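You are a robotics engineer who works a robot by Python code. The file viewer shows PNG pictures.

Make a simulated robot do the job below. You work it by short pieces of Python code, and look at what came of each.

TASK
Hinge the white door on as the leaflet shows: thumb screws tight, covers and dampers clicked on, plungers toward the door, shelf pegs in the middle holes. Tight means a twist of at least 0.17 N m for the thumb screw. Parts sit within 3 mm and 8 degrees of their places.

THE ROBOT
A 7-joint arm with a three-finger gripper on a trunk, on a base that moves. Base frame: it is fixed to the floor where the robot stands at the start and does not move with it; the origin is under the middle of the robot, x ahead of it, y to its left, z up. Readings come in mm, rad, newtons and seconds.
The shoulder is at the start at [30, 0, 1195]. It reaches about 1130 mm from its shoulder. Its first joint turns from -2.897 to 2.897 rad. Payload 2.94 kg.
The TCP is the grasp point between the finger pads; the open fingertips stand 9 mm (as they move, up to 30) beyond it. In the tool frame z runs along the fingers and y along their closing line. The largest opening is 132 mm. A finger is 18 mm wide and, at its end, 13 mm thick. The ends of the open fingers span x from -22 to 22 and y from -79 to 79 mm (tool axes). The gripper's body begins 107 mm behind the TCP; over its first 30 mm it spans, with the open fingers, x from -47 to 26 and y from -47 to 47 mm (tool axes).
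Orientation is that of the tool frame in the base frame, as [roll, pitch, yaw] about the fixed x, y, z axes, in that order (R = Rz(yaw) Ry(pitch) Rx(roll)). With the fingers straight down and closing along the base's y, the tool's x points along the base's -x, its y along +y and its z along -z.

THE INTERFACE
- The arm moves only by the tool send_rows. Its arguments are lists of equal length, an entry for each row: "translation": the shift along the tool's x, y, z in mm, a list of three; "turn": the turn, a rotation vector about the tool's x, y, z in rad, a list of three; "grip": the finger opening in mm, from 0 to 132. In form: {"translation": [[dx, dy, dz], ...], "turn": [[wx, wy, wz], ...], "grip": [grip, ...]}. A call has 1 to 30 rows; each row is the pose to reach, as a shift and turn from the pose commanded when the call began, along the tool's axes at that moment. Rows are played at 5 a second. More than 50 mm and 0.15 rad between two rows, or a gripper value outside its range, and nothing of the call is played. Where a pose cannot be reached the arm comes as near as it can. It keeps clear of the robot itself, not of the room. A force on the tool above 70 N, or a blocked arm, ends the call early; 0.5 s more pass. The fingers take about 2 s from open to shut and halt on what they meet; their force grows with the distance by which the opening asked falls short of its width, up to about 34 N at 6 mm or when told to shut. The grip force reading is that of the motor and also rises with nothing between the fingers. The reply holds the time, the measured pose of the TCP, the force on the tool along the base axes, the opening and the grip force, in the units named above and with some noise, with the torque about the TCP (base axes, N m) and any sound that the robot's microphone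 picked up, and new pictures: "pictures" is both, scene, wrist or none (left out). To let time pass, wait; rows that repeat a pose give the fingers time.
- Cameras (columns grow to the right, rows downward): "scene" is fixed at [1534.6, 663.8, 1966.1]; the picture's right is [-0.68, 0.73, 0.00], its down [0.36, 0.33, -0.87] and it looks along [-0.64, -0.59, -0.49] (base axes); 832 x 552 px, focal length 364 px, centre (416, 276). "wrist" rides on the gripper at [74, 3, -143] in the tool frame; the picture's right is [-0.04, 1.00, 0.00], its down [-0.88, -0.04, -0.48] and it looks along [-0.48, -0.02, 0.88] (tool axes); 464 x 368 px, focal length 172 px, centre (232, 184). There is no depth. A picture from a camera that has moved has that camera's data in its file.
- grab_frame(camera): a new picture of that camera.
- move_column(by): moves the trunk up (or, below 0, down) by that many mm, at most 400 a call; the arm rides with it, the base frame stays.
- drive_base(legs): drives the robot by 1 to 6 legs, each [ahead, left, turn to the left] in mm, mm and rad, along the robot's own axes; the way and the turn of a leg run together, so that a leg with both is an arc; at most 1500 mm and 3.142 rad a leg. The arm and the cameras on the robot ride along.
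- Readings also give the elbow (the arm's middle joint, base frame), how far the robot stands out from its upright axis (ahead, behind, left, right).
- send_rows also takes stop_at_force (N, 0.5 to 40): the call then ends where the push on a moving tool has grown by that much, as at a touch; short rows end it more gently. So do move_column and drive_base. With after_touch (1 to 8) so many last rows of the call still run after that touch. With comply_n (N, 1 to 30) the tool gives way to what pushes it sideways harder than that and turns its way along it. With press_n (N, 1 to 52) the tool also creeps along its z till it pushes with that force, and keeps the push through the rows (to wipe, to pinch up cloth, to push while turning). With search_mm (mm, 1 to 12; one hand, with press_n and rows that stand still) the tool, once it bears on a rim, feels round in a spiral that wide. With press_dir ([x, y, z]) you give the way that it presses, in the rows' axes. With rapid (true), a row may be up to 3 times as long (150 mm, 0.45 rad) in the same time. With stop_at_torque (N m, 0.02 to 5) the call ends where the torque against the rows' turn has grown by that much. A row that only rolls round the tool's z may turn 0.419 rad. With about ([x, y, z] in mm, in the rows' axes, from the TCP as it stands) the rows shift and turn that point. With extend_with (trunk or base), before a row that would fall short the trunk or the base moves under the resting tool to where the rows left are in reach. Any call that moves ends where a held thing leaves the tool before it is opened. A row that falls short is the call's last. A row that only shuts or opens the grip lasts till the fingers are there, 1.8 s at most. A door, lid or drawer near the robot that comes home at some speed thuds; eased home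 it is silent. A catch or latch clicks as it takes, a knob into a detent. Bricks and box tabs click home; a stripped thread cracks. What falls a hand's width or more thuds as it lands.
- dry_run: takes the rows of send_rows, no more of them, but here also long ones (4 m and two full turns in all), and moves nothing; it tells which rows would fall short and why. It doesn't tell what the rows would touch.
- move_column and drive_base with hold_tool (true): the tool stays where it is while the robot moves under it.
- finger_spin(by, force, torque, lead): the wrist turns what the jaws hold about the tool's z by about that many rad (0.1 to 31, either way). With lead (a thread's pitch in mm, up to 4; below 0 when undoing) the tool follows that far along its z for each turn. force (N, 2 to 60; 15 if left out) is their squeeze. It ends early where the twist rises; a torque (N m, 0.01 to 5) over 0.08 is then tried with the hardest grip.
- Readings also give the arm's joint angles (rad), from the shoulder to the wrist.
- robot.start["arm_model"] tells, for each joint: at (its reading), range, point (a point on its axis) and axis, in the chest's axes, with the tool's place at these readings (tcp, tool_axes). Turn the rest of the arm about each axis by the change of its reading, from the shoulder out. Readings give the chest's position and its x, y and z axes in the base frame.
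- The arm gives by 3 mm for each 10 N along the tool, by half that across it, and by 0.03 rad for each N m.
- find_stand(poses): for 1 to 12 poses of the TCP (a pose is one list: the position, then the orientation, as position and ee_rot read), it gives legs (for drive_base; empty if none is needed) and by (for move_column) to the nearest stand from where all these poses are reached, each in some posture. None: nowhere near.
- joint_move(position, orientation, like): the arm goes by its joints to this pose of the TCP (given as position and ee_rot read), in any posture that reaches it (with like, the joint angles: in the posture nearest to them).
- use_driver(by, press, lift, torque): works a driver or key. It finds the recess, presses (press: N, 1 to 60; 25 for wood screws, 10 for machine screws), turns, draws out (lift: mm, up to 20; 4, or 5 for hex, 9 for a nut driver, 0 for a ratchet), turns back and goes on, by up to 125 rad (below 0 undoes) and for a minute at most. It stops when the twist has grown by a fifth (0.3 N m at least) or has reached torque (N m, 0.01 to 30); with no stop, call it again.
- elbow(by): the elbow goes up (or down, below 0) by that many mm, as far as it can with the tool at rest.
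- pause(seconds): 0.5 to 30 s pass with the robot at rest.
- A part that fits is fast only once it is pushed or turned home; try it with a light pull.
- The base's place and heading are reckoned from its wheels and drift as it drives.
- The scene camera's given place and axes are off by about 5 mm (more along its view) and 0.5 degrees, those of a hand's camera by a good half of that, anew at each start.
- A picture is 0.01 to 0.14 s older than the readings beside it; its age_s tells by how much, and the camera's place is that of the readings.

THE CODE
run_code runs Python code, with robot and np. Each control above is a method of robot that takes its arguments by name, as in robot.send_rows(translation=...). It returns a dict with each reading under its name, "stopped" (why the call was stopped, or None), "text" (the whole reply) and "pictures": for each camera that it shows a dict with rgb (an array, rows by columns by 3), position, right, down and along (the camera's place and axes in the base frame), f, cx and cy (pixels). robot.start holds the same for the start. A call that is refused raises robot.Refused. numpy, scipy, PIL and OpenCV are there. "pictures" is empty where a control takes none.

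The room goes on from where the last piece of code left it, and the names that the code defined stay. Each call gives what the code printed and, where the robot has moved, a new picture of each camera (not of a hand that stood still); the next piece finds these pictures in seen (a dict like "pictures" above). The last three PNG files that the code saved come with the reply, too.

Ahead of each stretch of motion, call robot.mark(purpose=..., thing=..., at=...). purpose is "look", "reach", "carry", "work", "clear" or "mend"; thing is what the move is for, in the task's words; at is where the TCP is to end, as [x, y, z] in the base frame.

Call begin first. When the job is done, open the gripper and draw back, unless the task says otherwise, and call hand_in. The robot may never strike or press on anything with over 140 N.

Request:
begin()

```text
The code runs in /workdir/runs/start0.
t: 0.0
position: [479.7, -8.6, 1107.6]
ee_rot: [3.142, -0.001, -3.141]
ft_force: [-0.2, -0.8, 0.1]
torque: [0.02, -0.01, 0.0]
grip_width: 131.5
finger_force: 0.1
joint angles: [0.019, -0.035, 0.374, 1.939, 0.0, 0.862, -0.019]
elbow: [137.1, -1.2, 1614.1]
trunk travel left (down, up): [-258.0, 282.0]
robot x, y, heading: [0.3, 1.2, -0.003]
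stands out: [533.0, 270.0, 270.0, 270.0]
chest position: [4.5, 0.4, 1193.8]
chest axes: [[1.0, 0.0, -0.0033], [0.0, 1.0, -0.0009], [0.0033, 0.0009, 1.0]]
at 0 s; pictures: scene, wrist
```

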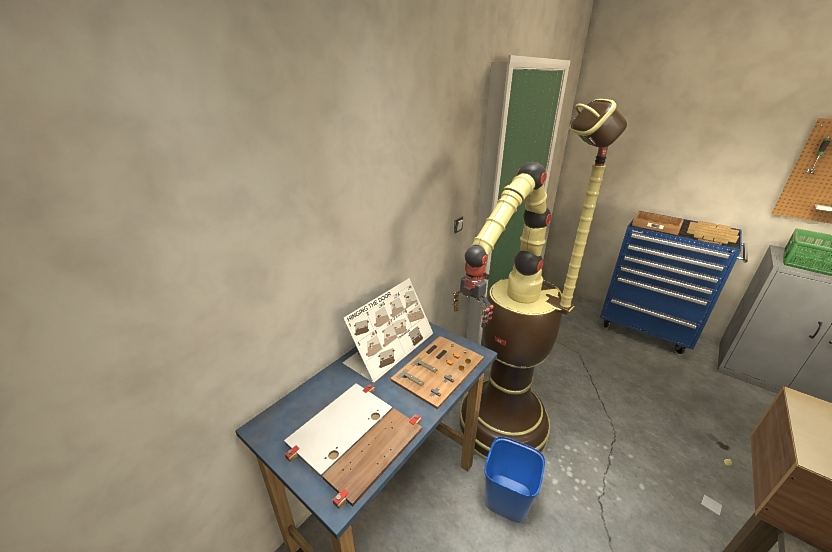

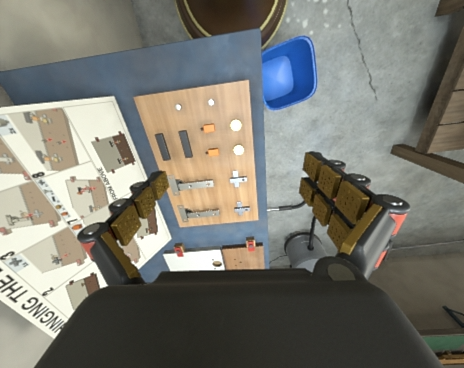

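```python
from PIL import Image
import cv2, os
print(robot.start.keys())
for k,v in robot.start.items():
    if k not in('pictures','text'): print(k,v)
P=robot.start['pictures']
for c in P:
    print(c,{k:v for k,v in P[c].items() if k!='rgb'})
def crop(p,x0,y0,x1,y1,s,name):
    im=Image.fromarray(p['rgb'] if isinstance(p,dict) else p).crop((x0,y0,x1,y1)).resize((int((x1-x0)*s),int((y1-y0)*s)),Image.BICUBIC)
    im.save(name)
crop(P['scene'],330,265,450,395,8,'a.png')
crop(P['scene'],265,320,505,520,5,'b.png')
crop(P['wrist'],0,0,464,368,3,'c.png')
```

```text
dict_keys(['stopped', 'text', 't', 'position', 'ee_rot', 'ft_force', 'torque', 'grip_width', 'finger_force', 'joint angles', 'elbow', 'trunk travel left (down, up)', 'robot x, y, heading', 'stands out', 'chest position', 'chest axes', 'pictures', 'arm_model'])
stopped None
t 0.0
position [479.7, -8.6, 1107.6]
ee_rot [3.142, -0.001, -3.141]
ft_force [-0.2, -0.8, 0.1]
torque [0.02, -0.01, 0.0]
grip_width 131.5
finger_force 0.1
joint angles [0.019, -0.035, 0.374, 1.939, 0.0, 0.862, -0.019]
elbow [137.1, -1.2, 1614.1]
trunk travel left (down, up) [-258.0, 282.0]
robot x, y, heading [0.3, 1.2, -0.003]
stands out [533.0, 270.0, 270.0, 270.0]
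chest position [4.5, 0.4, 1193.8]
chest axes [[1.0, 0.0, -0.0033], [0.0, 1.0, -0.0009], [0.0033, 0.0009, 1.0]]
arm_model {'at': [0.01902, -0.03508, 0.37263, 1.93889, 0.0, 0.86307, -0.01902], 'range': [[-2.86234, 2.86234], [-1.46608, 2.05949], [-0.45379, 1.65806], [0.03491, 2.56563], [-2.86234, 2.86234], [-2.00713, 2.00713], [-3.00197, 3.00197]], 'point': [[26.6, -0.9, -176.8], [26.0, -1.0, 1.2], [17.4, -1.1, 224.6], [130.0, -3.4, 422.2], [257.7, -5.8, 368.6], [471.9, -9.7, 187.3], [472.3, -9.6, 117.3]], 'axis': [[0.0033, 0.0009, -1.0], [0.019, 0.9998, 0.0009], [0.019, 0.9998, 0.0009], [0.019, 0.9998, 0.0009], [0.7633, -0.0139, -0.6459], [0.019, 0.9998, 0.001], [0.0055, 0.0009, -1.0]], 'slides': [False, False, False, False, False, False, False], 'tcp': [473.4, -9.4, -80.7], 'tool_axes': [[-1.0, 0.0, -0.0055], [-0.0001, 1.0, 0.0009], [0.0055, 0.0009, -1.0]]}
scene {'position': array([1534.6,  663.8, 1966.1]), 'right': array([-0.679 ,  0.7341,  0.    ]), 'down': array([ 0.3566,  0.3298, -0.8741]), 'along': array([-0.6417, -0.5935, -0.4857]), 'f': 364.5, 'cx': 416.0, 'cy': 276.0, 'age_s': 0.061}
wrist {'position': array([ 407. ,   -3.7, 1252.3]), 'right': array([ 4.320e-02,  9.991e-01, -4.000e-04]), 'down': array([ 0.879 , -0.0378,  0.4753]), 'along': array([ 0.4748, -0.0209, -0.8798]), 'f': 172.4, 'cx': 232.0, 'cy': 184.0, 'age_s': 0.046}
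at 0 s; pictures: a.png, b.png, c.png
```

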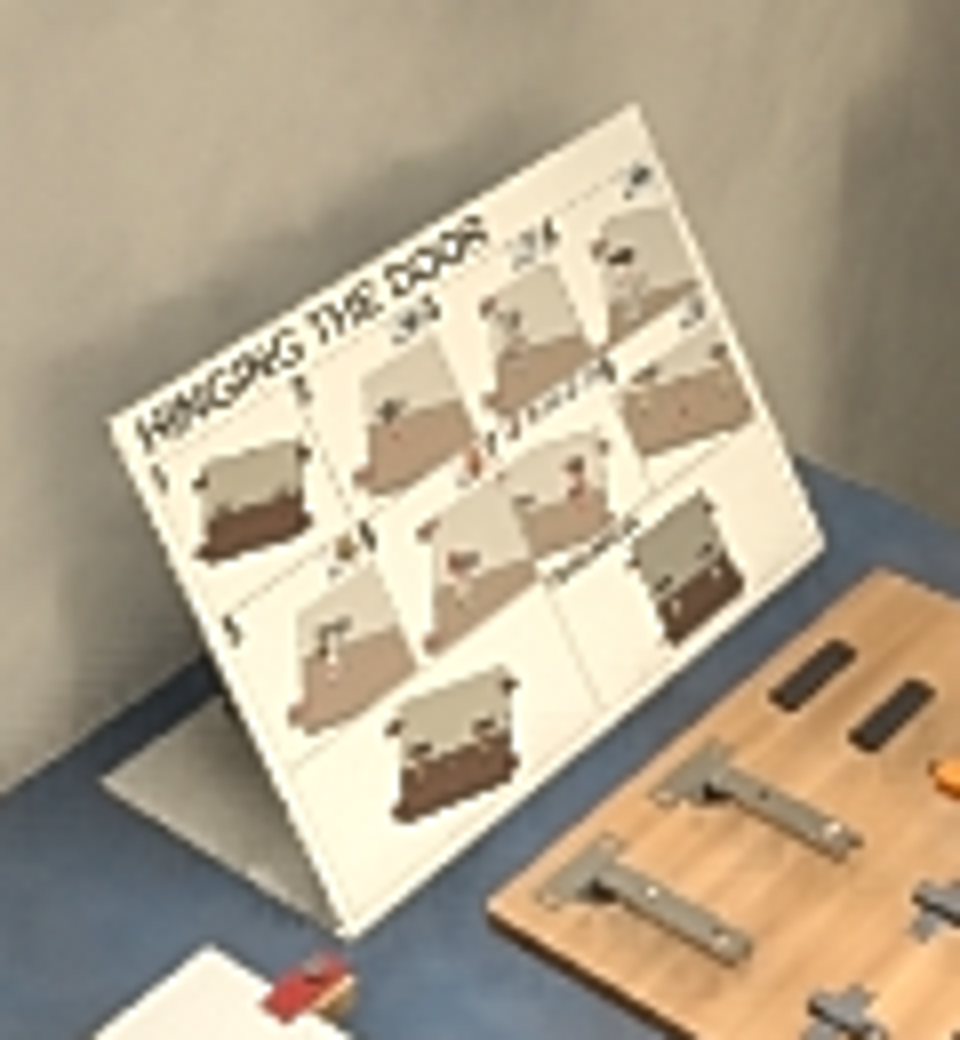

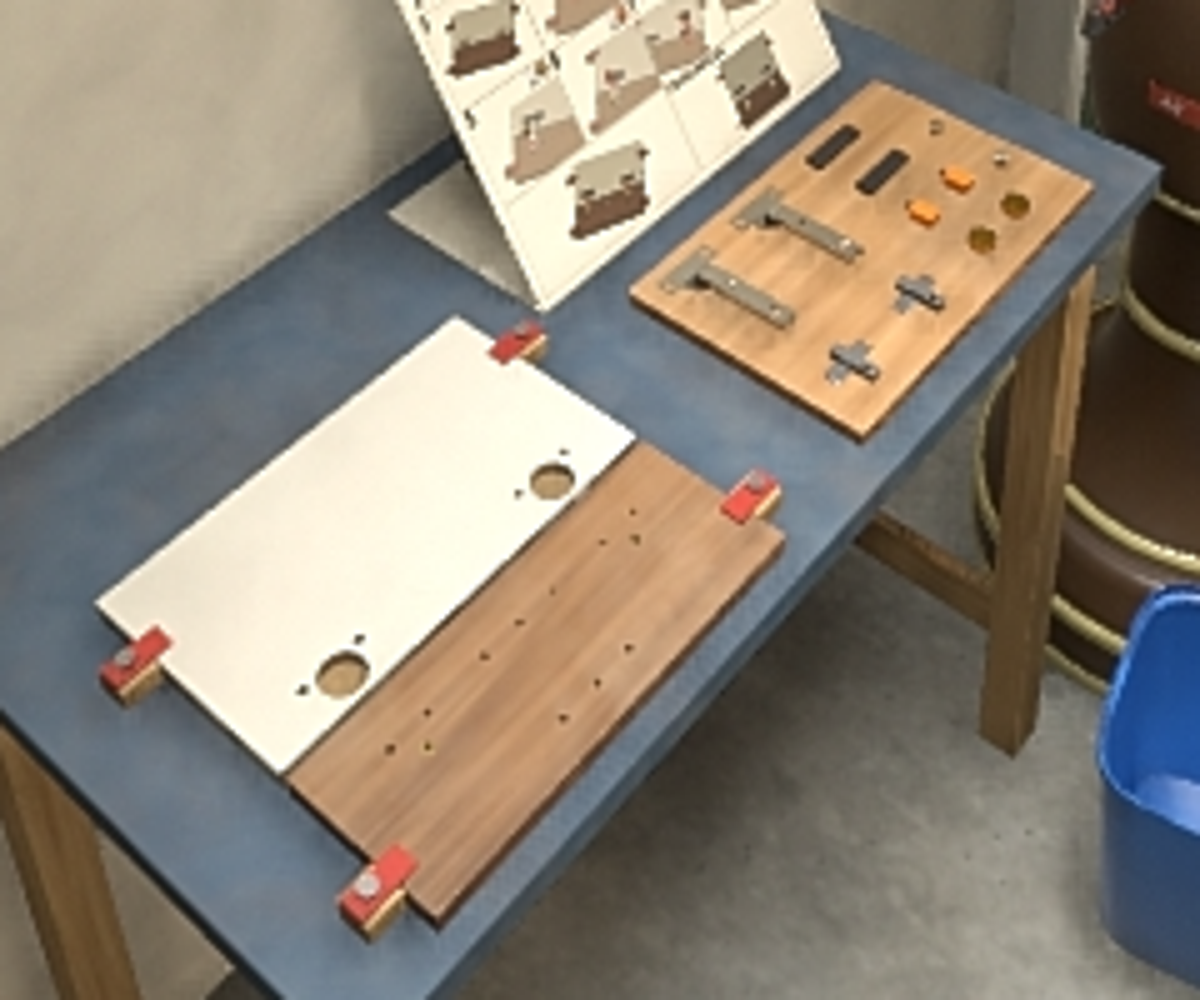

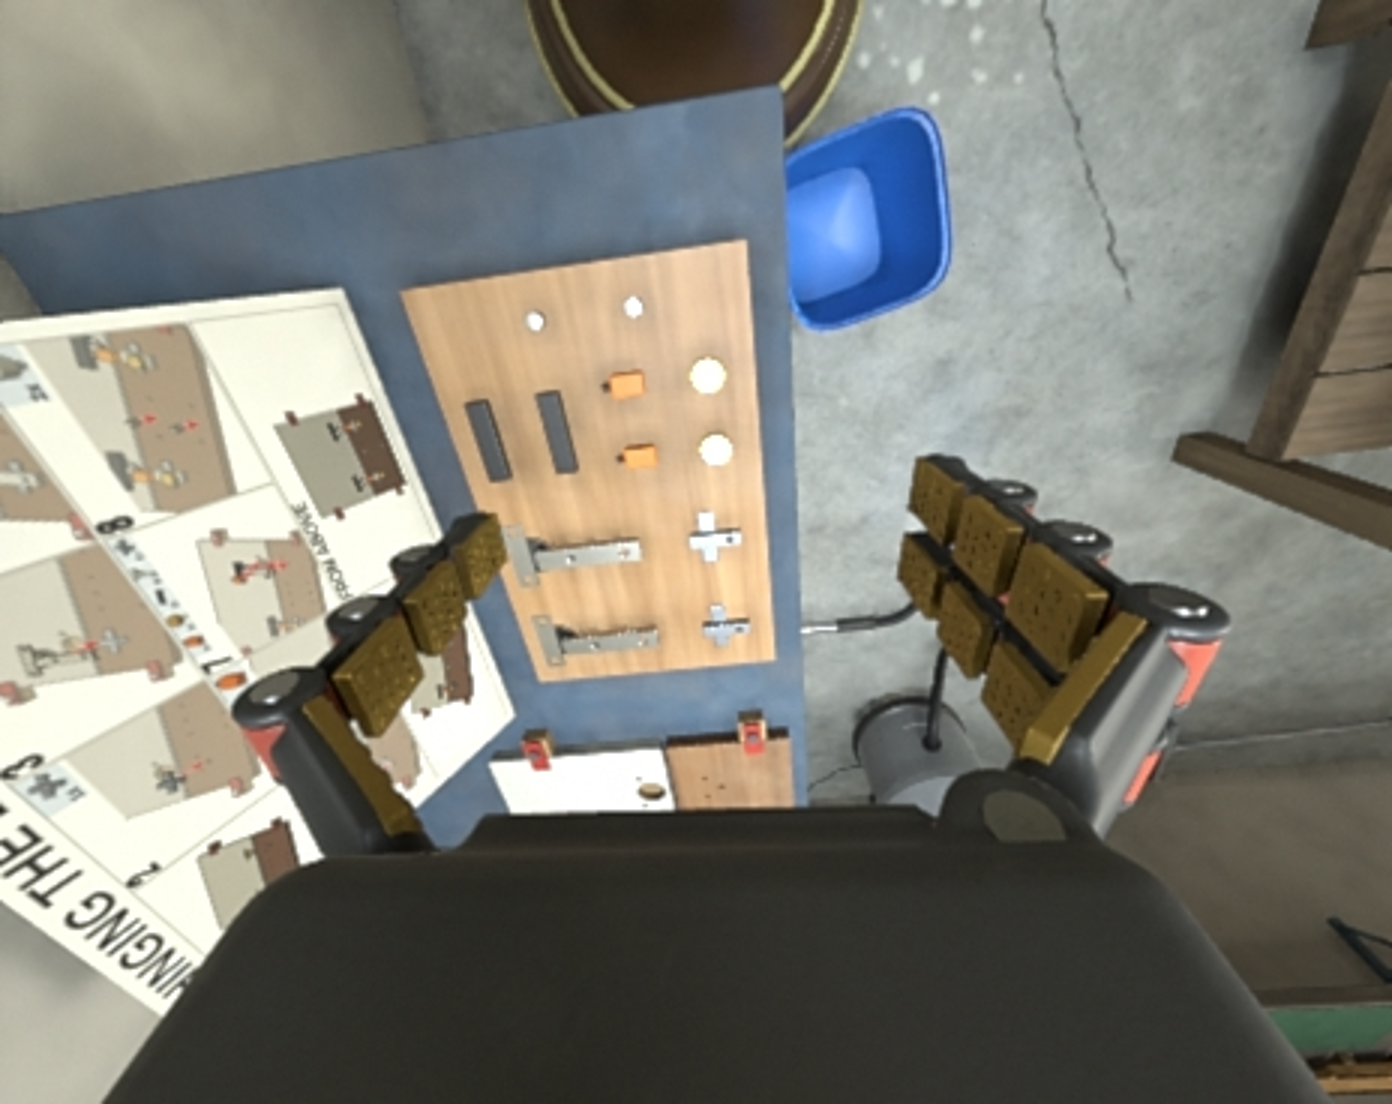

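```python
from scipy.spatial.transform import Rotation as Rot
def ray(p,u,v):
    d=p['along']+p['right']*(u-p['cx'])/p['f']+p['down']*(v-p['cy'])/p['f']
    return np.array(p['position'],float),d/np.linalg.norm(d)
def onz(p,u,v,z):
    o,d=ray(p,u,v); return o+d*(z-o[2])/d[2]
def proj(p,X):
    d=np.array(X,float)-p['position']; z=d@p['along']
    return np.stack([p['cx']+p['f']*(d@p['right'])/z,p['cy']+p['f']*(d@p['down'])/z],-1)
def tri(obs):
    A=np.zeros((3,3));b=np.zeros(3)
    for p,u,v in obs:
        o,d=ray(p,u,v);M=np.eye(3)-np.outer(d,d);A+=M;b+=M@o
    X=np.linalg.solve(A,b)
    return X,[np.round(proj(p,X)-[u,v],1) for p,u,v in obs]
S0=P['scene'];W0=P['wrist']
sb=lambda x,y:(S0,265+x/5,320+y/5)
sa=lambda x,y:(S0,330+x/8,265+y/8)
wc=lambda x,y:(W0,x/3,y/3)
np.set_printoptions(precision=2,suppress=True)
for n,a,b in [('tray1',sb(877,81),wc(402,291)),('tray2',sb(1094,184),wc(746,240)),('tray3',sb(863,433),wc(774,659)),('tray4',sb(629,292),wc(540,681)),
  ('peg1',sb(936,126),wc(536,321)),('peg2',sb(1000,159),wc(633,306)),('scr1',sb(1016,204),wc(708,375)),('scr2',sb(982,238),wc(716,449)),
  ('damp1',sb(958,177),wc(627,385)),('cup',sb(552,481),wc(651,791)),('doorc',sb(456,316),wc(491,761)),('sidec',sb(785,535),wc(789,729)),
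  ('leafBR',sa(826,545),wc(345,288)),('leafBL',sa(347,938),wc(515,716)),('tablec',sb(1162,165),wc(781,85))]:
    print(n,*tri([a,b]))
```

```text
tray1 [ 409.35 -214.16  837.72] [array([-0.1, -0.1]), array([ 0.2, -0.1])]
tray2 [390.24  29.08 839.11] [array([0.6, 0. ]), array([-1. ,  0.8])]
tray3 [755.19  58.61 843.18] [array([0.4, 0.2]), array([-0.5,  0.3])]
tray4 [ 774.5  -183.22  842.06] [array([0.1, 0.1]), array([-0.2,  0.1])]
peg1 [ 433.04 -121.18  847.11] [array([0.3, 0.1]), array([-0.6,  0.3])]
peg2 [426.71 -51.11 844.18] [array([0.3, 0.1]), array([-0.6,  0.4])]
scr1 [474.75   0.67 853.53] [array([0.4, 0.1]), array([-0.6,  0.4])]
scr2 [530.85   5.03 854.72] [array([0.4, 0.1]), array([-0.7,  0.4])]
damp1 [479.52 -60.12 851.22] [array([0.3, 0.1]), array([-0.6,  0.3])]
cup [949.57 -82.47 844.97] [array([0.3, 0.3]), array([-0.4,  0.2])]
doorc [ 892.59 -264.26  843.75] [array([0.5, 0.6]), array([-0.9,  0.5])]
sidec [861.73  76.72 838.58] [array([1.1, 0.5]), array([-1.1,  0.6])]
leafBR [ 405.95 -261.44  828.49] [array([0.1, 0.1]), array([-0.5,  0.1])]
leafBL [ 833.51 -226.22  832.7 ] [array([0.3, 0.4]), array([-0.6,  0.3])]
tablec [306.86  51.93 822.55] [array([ 0.7, -0.1]), array([-1.4,  1.6])]
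at 0 s; pictures: none, as the robot has not moved
```

```python
def stack(cam,n=6):
    ps=[robot.grab_frame(camera=cam)['pictures'][cam] for i in range(n)]
    q=dict(ps[0]); q['rgb']=np.clip(np.mean([p['rgb'].astype(float) for p in ps],0)+.5,0,255).astype(np.uint8)
    for k in('position','right','down','along'): q[k]=np.mean([p[k] for p in ps],0)
    q['sd']=np.std([p['position'] for p in ps],0)
    return q
def rect(p,O,U,V,w,h,s):
    # picture of plane O+U*a+V*b, a in 0..w,b in 0..h ; s px per mm
    a,b=np.meshgrid((np.arange(int(w*s))+.5)/s,(np.arange(int(h*s))+.5)/s)
    X=np.array(O,float)+a[...,None]*np.array(U,float)+b[...,None]*np.array(V,float)
    uv=(proj(p,X)-0.5).astype(np.float32)
    return cv2.remap(p['rgb'],uv[...,0],uv[...,1],cv2.INTER_CUBIC)
S1=stack('scene');W1=stack('wrist')
print(S1['sd'],W1['sd'])
BL=np.array([833.5,-226.2,831]);BR=np.array([406,-261.4,831])
U=(BR-BL)/np.linalg.norm(BR-BL)
for B,o in((BL,sa(105,419)),(BR,sa(635,101))):
    oo,d=ray(*o); t=((B-oo)@U)/(d@U); print(oo+t*d, np.linalg.norm(oo+t*d-B))
oo,d=ray(*sa(105,419)); t=((BL-oo)@U)/(d@U);TL=oo+t*d
V=(BL-TL)/np.linalg.norm(BL-TL)
print(U,V)
Image.fromarray(rect(W1,TL-10*U-10*V,U,V,450,350,3)).save('a.png')
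Image.fromarray(rect(S1,TL-10*U-10*V,U,V,450,350,3)).save('b.png')
Image.fromarray(rect(S1,[1400,-350,843],[-1,0,0],[0,1,0],1100,550,1.4)).save('c.png')
```

```text
[0. 0. 0.] [0. 0. 0.]
[ 845.85 -376.18 1100.6 ] 308.75286429864826
[ 418.44 -412.54 1095.61] 304.9842609514616
[-1.   -0.08  0.  ] [-0.04  0.49 -0.87]
at 0 s; pictures: a.png, b.png, c.png
```

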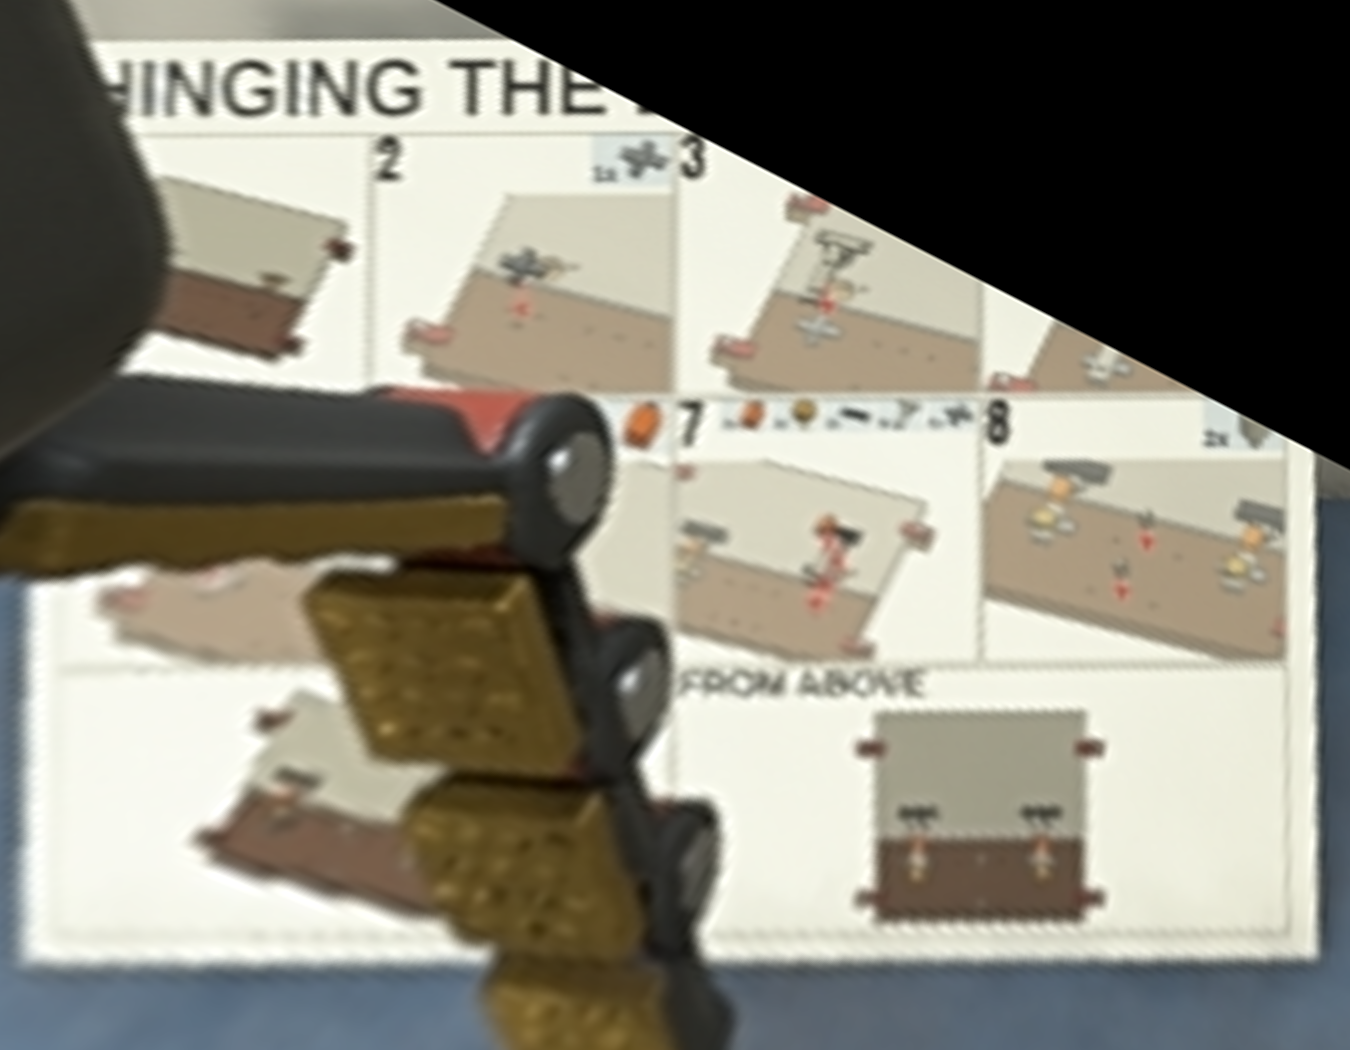

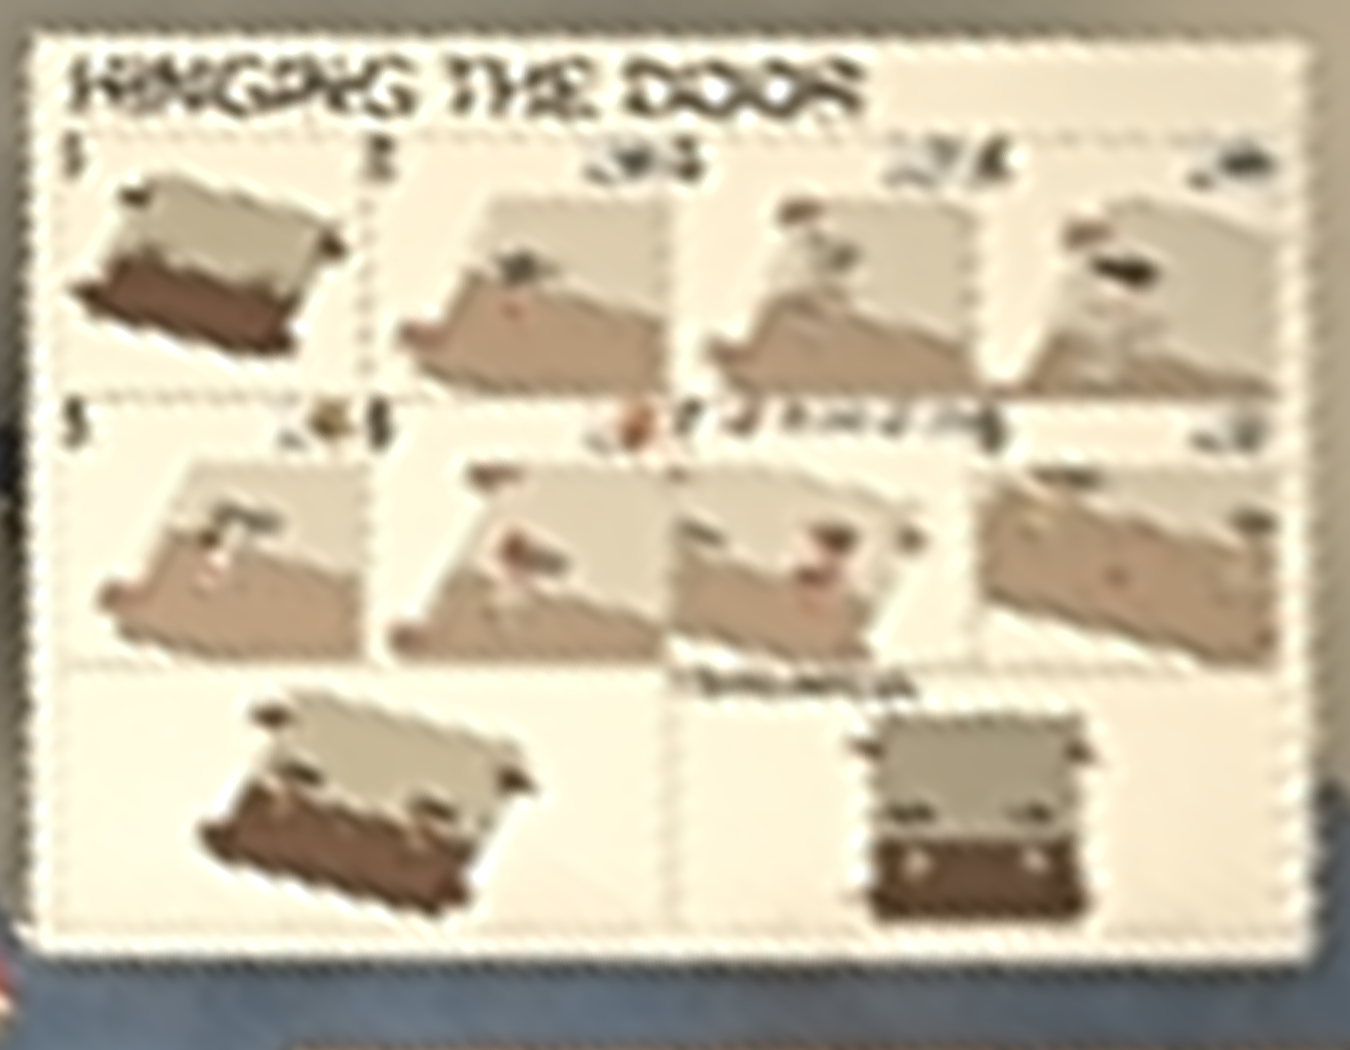

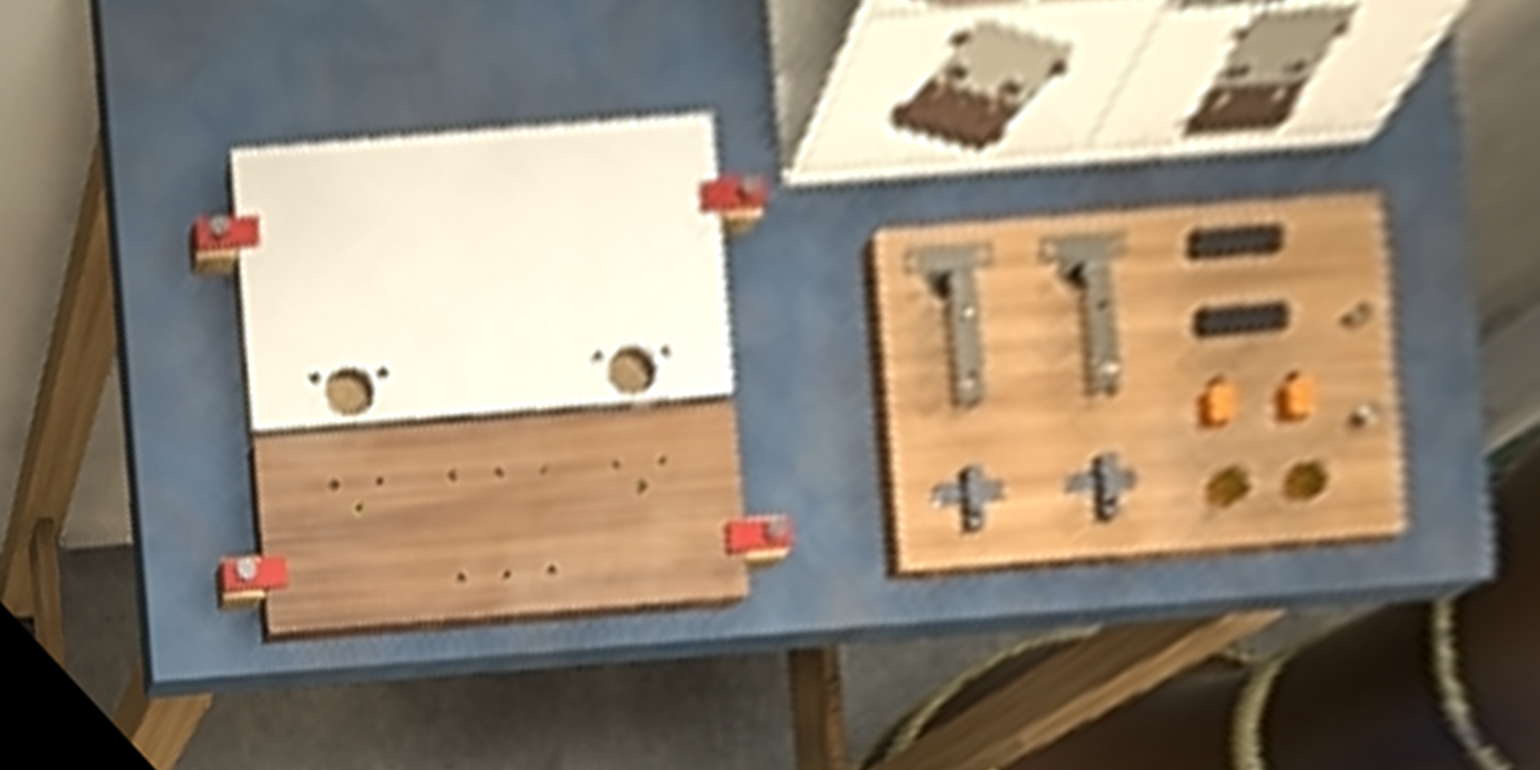

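```python
crop(S1,430,330,832,552,3.5,'a.png')
crop(W1,232,0,464,368,4,'b.png')
im=rect(S1,[1600,-600,0],[-1,0,0],[0,1,0],2400,2000,0.6)
for x in range(-800,1601,200):
    cv2.line(im,(int((1600-x)*.6),0),(int((1600-x)*.6),1200),(255,255,0),1);cv2.putText(im,str(x),(int((1600-x)*.6),15),0,.5,(255,0,0),1)
for y in range(-600,1401,200):
    cv2.line(im,(0,int((y+600)*.6)),(1440,int((y+600)*.6)),(255,255,0),1);cv2.putText(im,str(y),(0,int((y+600)*.6)),0,.5,(255,0,0),1)
Image.fromarray(im).save('c.png')
poses=[[1150,0,860,np.pi,0,np.pi],[1150,-80,860,np.pi,0,np.pi/2],[430,-120,860,np.pi,0,np.pi],[470,0,860,np.pi,0,np.pi],[1150,-80,950,np.pi,0,np.pi/2]]
print(robot.find_stand(poses=poses)['text'])
```

```text
legs: [[750.0, 450.0, 0.0]]
by: 0.0
at 0 s; pictures: scene, wrist, a.png, b.png, c.png
```

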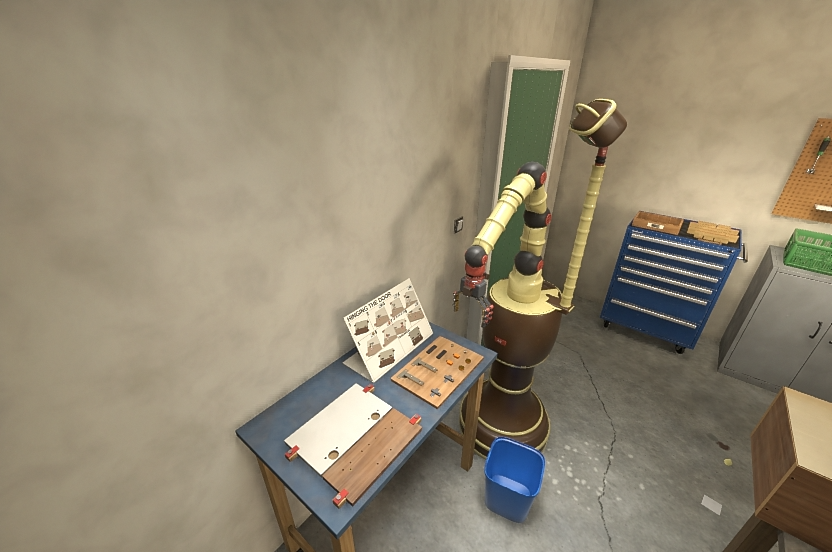

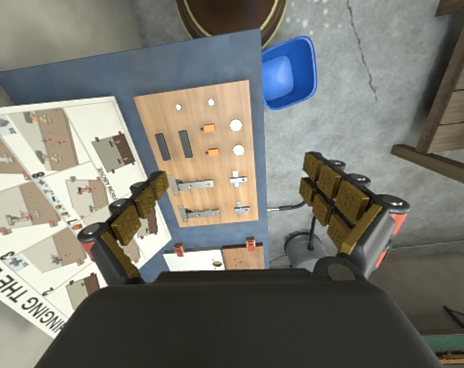

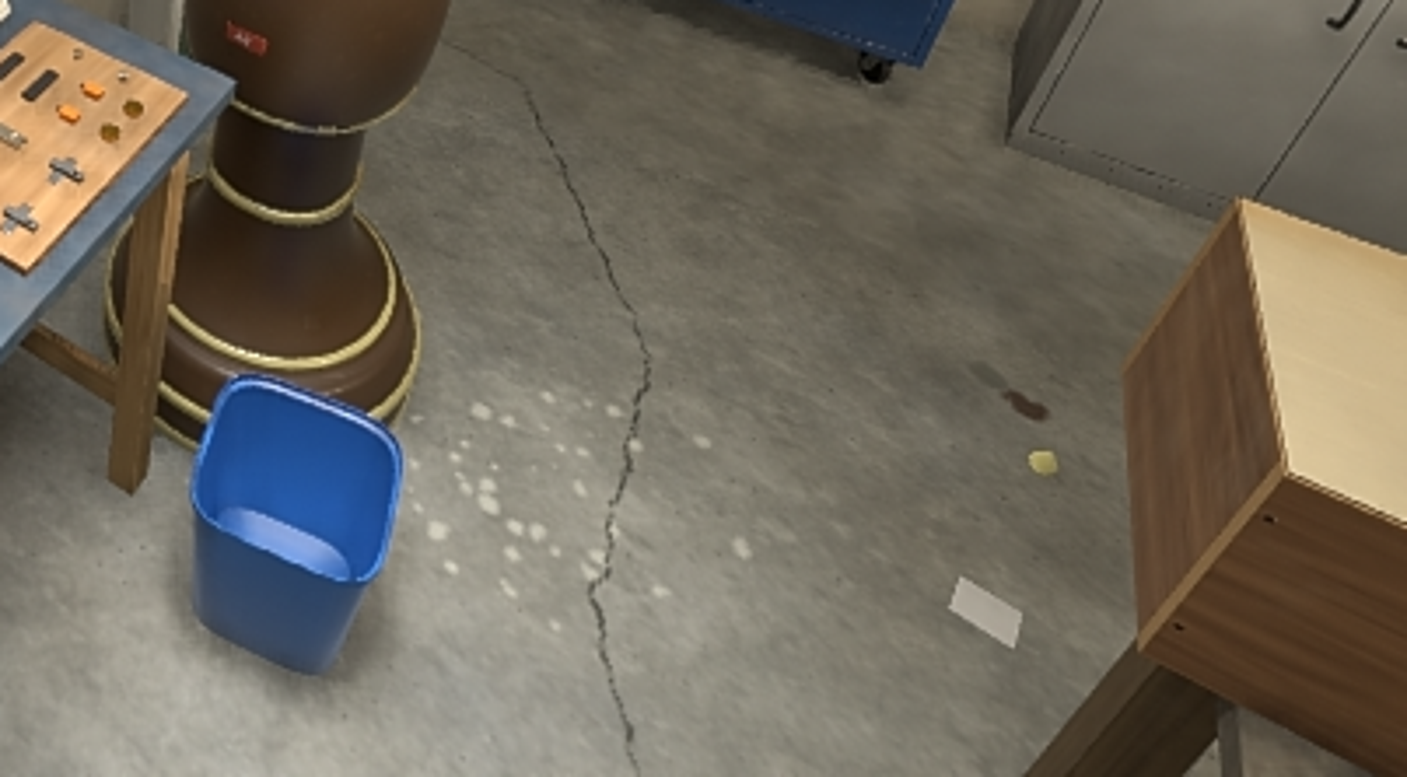

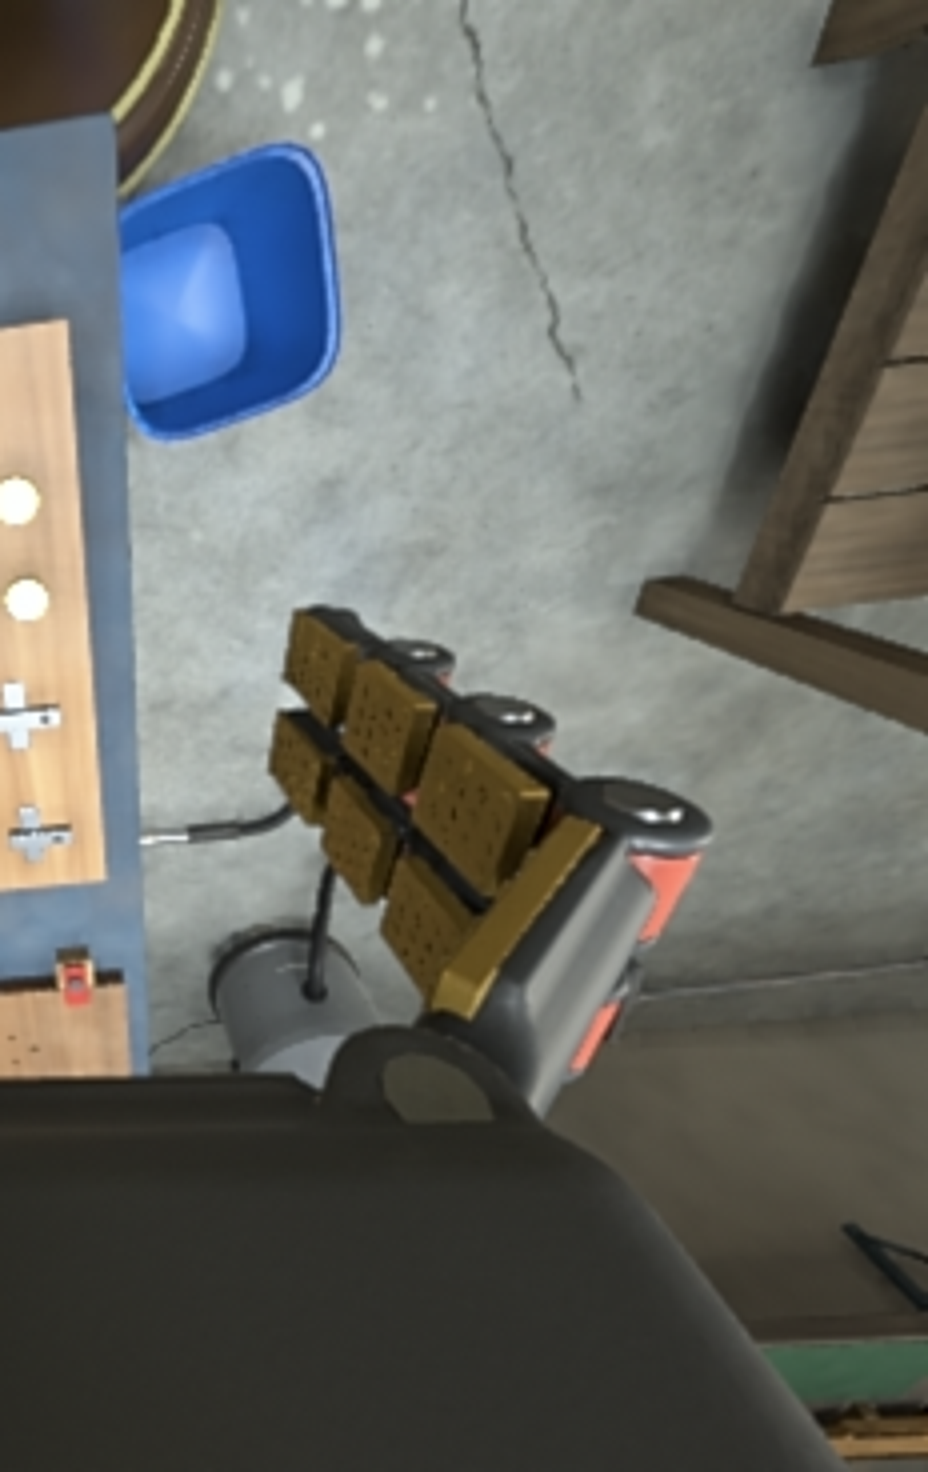

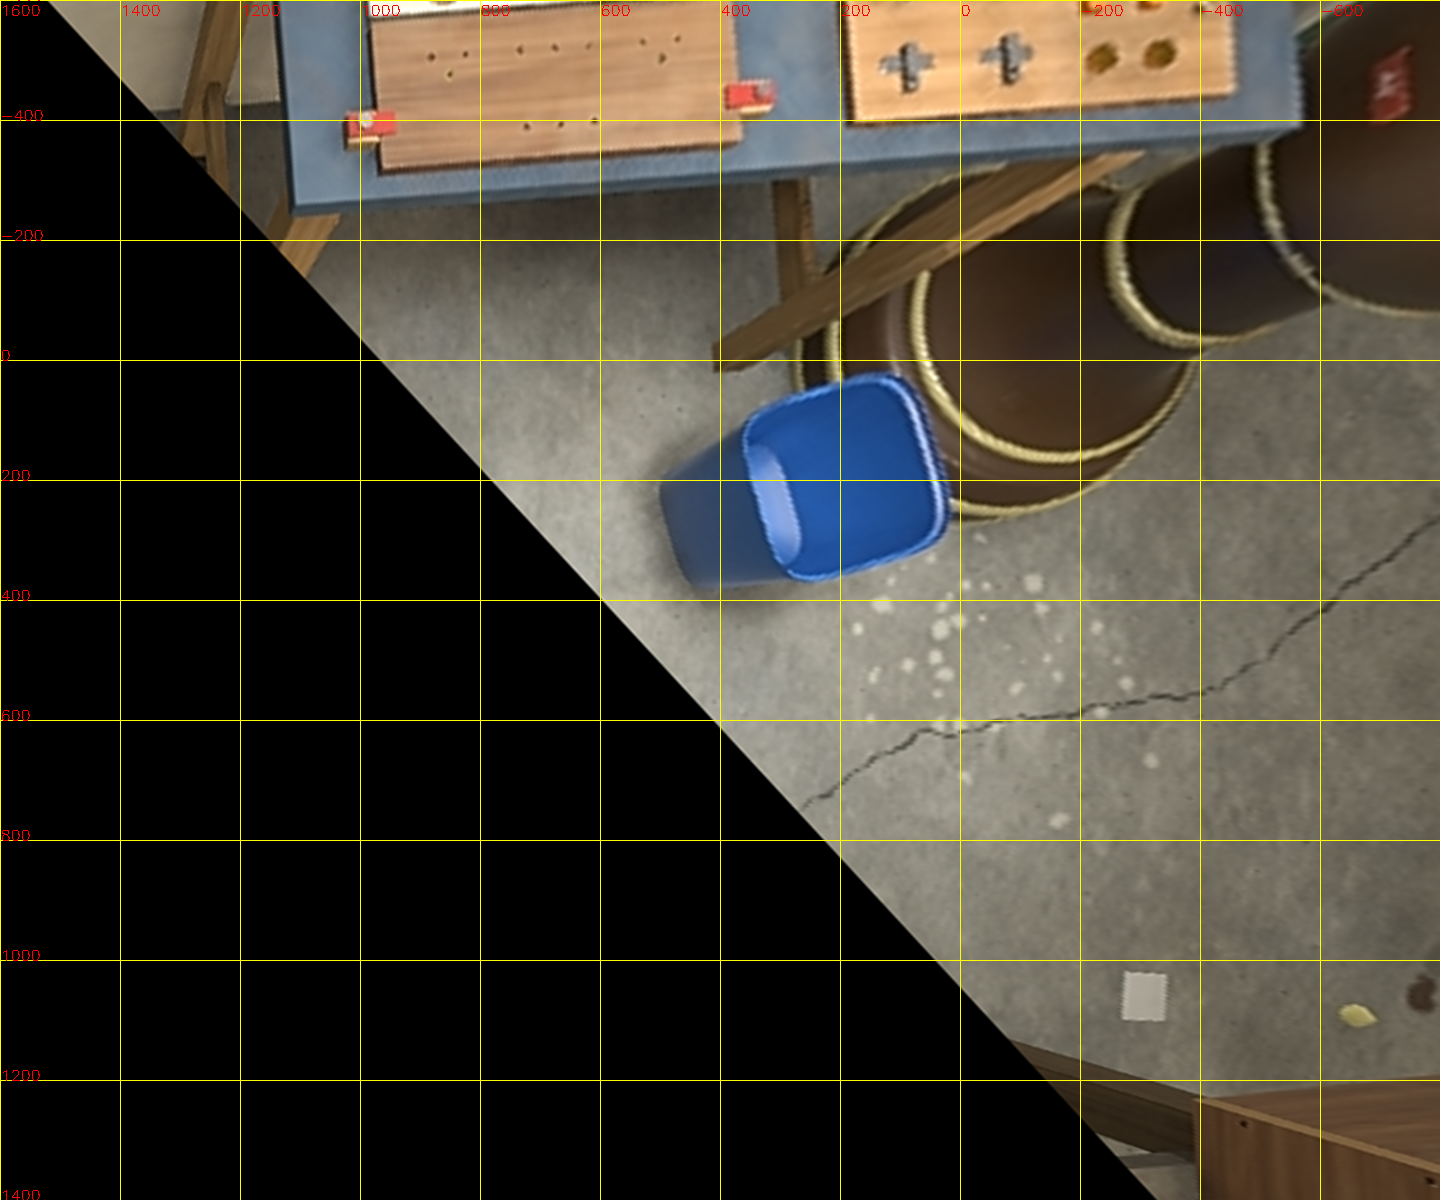

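```python
s_=lambda x,y:(S1,430+x/3.5,330+y/3.5)
w_=lambda x,y:(W1,232+x/4,y/4)
print('bin rim',tri([s_(395,432),w_(305,147)]),tri([s_(360,585),w_(328,380)]))
for q in [(640,610),(815,63),(740,600),(140,840),(290,815),(280,930),(215,1000)]:
    print(q,onz(*w_(*q),0))
for z in (700,800,900):
    print(z,[onz(*s_(*q),z) for q in [(1025,777),(1140,650),(1125,375)]])
im=rect(W1,[2200,-200,0],[-1,0,0],[0,1,0],2600,2000,0.5)
for x in range(-400,2201,200):
    cv2.line(im,(int((2200-x)*.5),0),(int((2200-x)*.5),1200),(255,255,0),1);cv2.putText(im,str(x),(int((2200-x)*.5),15),0,.5,(255,0,0),1)
for y in range(-200,1801,200):
    cv2.line(im,(0,int((y+200)*.5)),(1440,int((y+200)*.5)),(255,255,0),1);cv2.putText(im,str(y),(0,int((y+200)*.5)),0,.5,(255,0,0),1)
Image.fromarray(im).save('c.png')
for z in (300,):
    print([onz(*s_(*q),z) for q in [(240,375),(395,432),(403,470),(385,560),(360,585),(195,500)]])
```

```text
bin rim (array([215.55, 337.41, 268.4 ]), [array([ 1.4, -0.3]), array([-1.5,  1.5])]) (array([449.21, 405.11, 262.85]), [array([ 2. , -0.3]), array([-1.7,  1.3])])
(640, 610) [ 865.81 1178.97    0.  ]
(815, 63) [  97.7  1111.31    0.  ]
(740, 600) [ 854.2  1357.52    0.  ]
(140, 840) [1361.7   269.37    0.  ]
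(290, 815) [1307.58  595.4     0.  ]
(280, 930) [1648.18  624.14    0.  ]
(215, 1000) [1886.83  491.72    0.  ]
700 [array([493.86, 966.36, 700.  ]), array([ 293.03, 1030.99,  700.  ]), array([-75.21, 994.58, 700.  ])]
800 [array([576.07, 942.46, 800.  ]), array([ 391.09, 1001.99,  800.  ]), array([ 51.93, 968.45, 800.  ])]
900 [array([658.27, 918.56, 900.  ]), array([489.15, 972.98, 900.  ]), array([179.08, 942.33, 900.  ])]
[array([316.04, 126.22, 300.  ]), array([246.56, 339.29, 300.  ]), array([293.65, 373.95, 300.  ]), array([428.2 , 413.38, 300.  ]), array([480.13, 404.61, 300.  ]), array([527.45, 185.46, 300.  ])]
at 0 s; pictures: c.png
```

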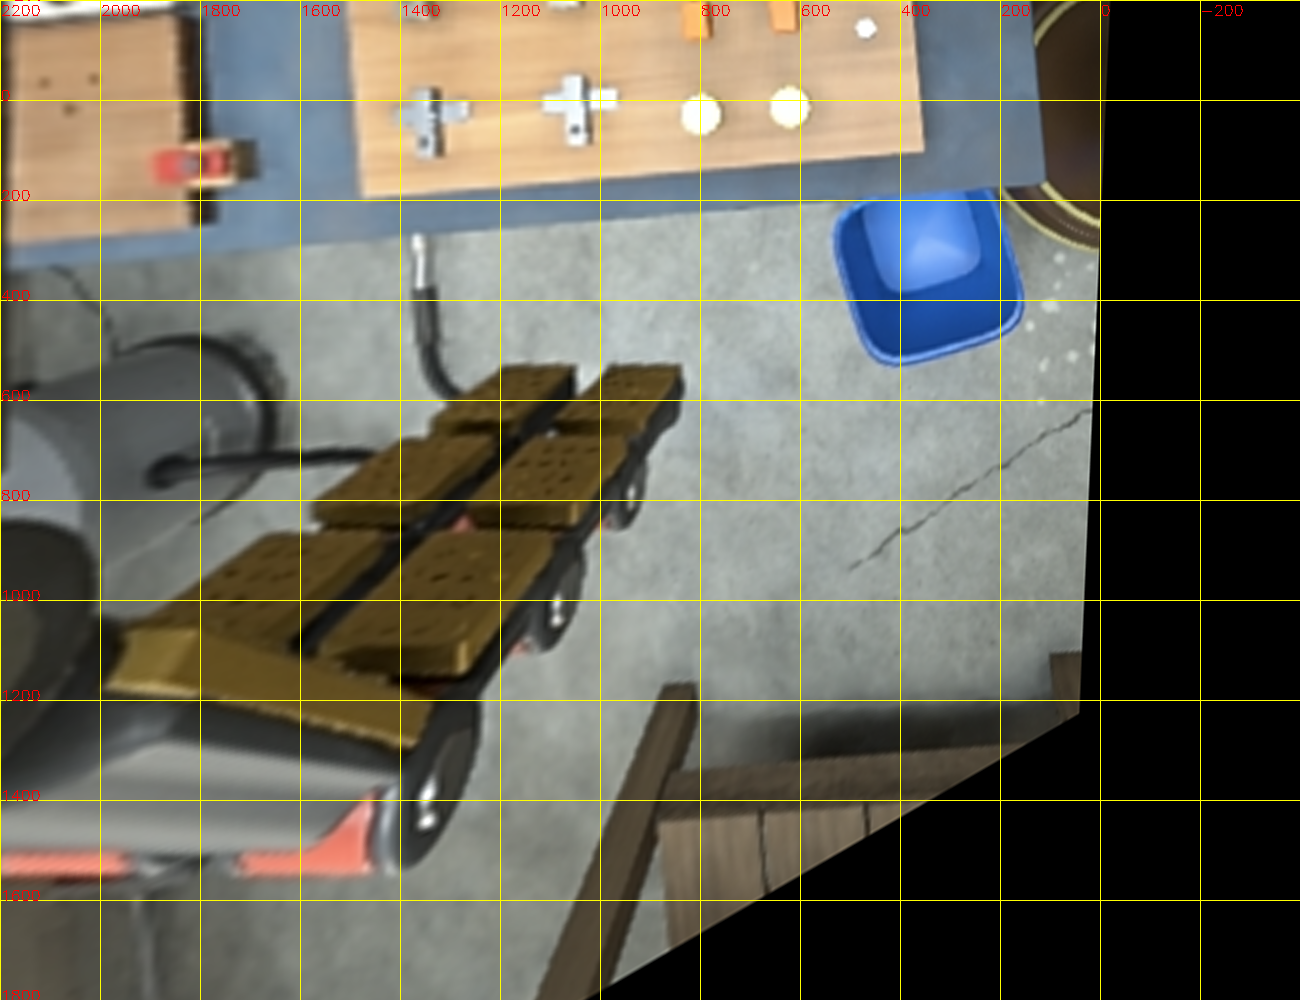

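```python
def gam(a,g=0.6): return (255*(a/255.)**g).astype(np.uint8)
crop(gam(S1['rgb']),700,370,832,552,6,'a.png')
crop(gam(W1['rgb']),364,0,464,200,6,'b.png')
for z in (0,200,400,600,800):
    print(z,proj(S1,[97,1111,z]),proj(S1,[37,1106,z]),proj(W1,[97,1111,z]),proj(W1,[865,1179,z]),proj(W1,[865,1050,z]))
```

```text
0 [710.95 582.02] [711.72 569.27] [435.78  15.57] [392.07 152.39] [374.61 153.11]
200 [729.86 559.58] [730.18 546.63] [483.24  -1.97] [417.24 162.07] [396.97 162.87]
400 [751.36 534.07] [751.09 520.98] [559.51 -30.16] [451.8  175.36] [427.67 176.28]
600 [776.03 504.8 ] [774.99 491.66] [702.34 -82.96] [502.23 194.76] [472.4  195.81]
800 [804.62 470.88] [802.56 457.85] [1066.14 -217.43] [582.71 225.71] [543.67 226.93]
at 0 s; pictures: a.png, b.png
```

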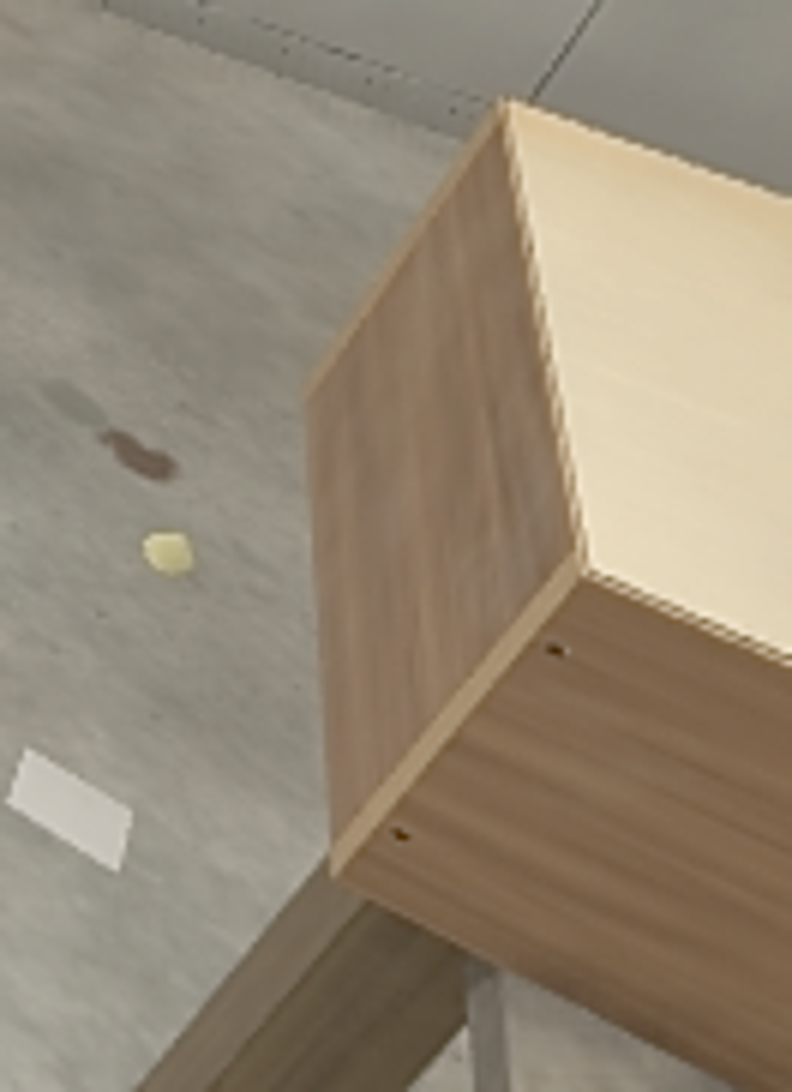

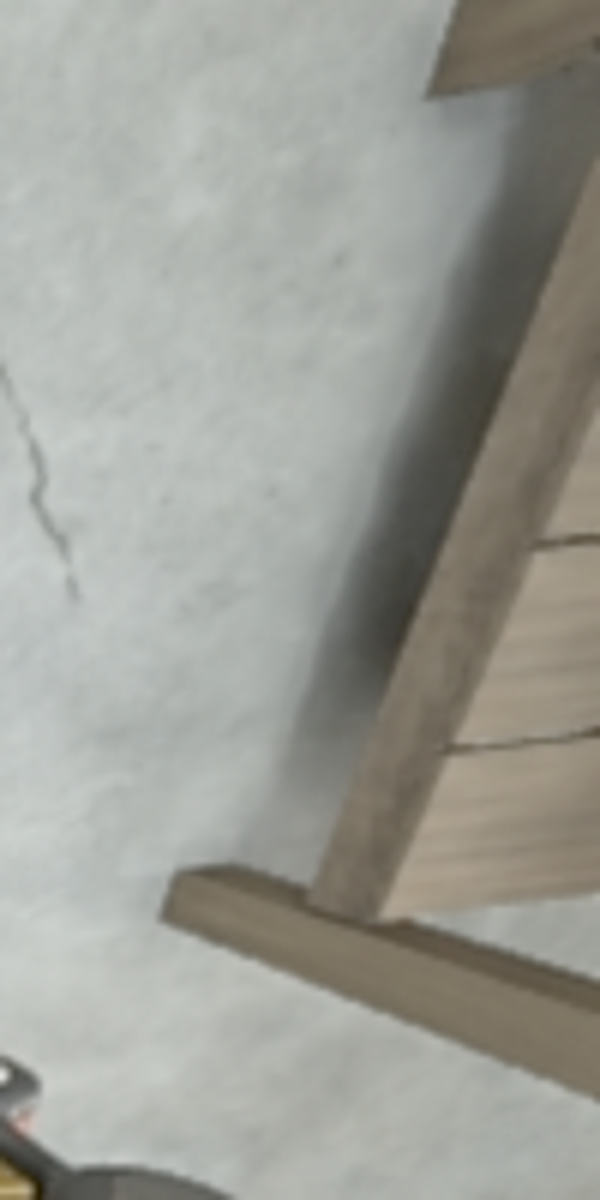

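```python
robot.mark(purpose='reach',thing='mounting plate (drive round the bin to the front of the table)',at=[390,620,1107])
r=robot.drive_base(legs=[[-130,300,0],[40,330,0]])
print(r['text'])
W2=stack('wrist',3);S2=stack('scene',2)
crop(W2,0,0,464,368,3,'a.png')
```

```text
t: 4.8
position: [389.2, 615.6, 1108.0]
ee_rot: [-3.139, -0.001, -3.14]
ft_force: [-0.2, -0.2, 0.5]
torque: [-0.03, 0.01, 0.0]
grip_width: 131.5
finger_force: 0.0
joint angles: [0.017, -0.035, 0.374, 1.939, -0.002, 0.864, -0.017]
elbow: [42.3, 620.1, 1617.2]
trunk travel left (down, up): [-258.0, 282.0]
robot x, y, heading: [-88.7, 619.8, 0.001]
stands out: [533.0, 270.0, 270.0, 270.0]
chest position: [-86.9, 623.2, 1192.6]
chest axes: [[1.0, 0.0004, -0.0034], [-0.0004, 1.0, -0.0014], [0.0034, 0.0014, 1.0]]
at 5 s; pictures: scene, wrist, a.png
```

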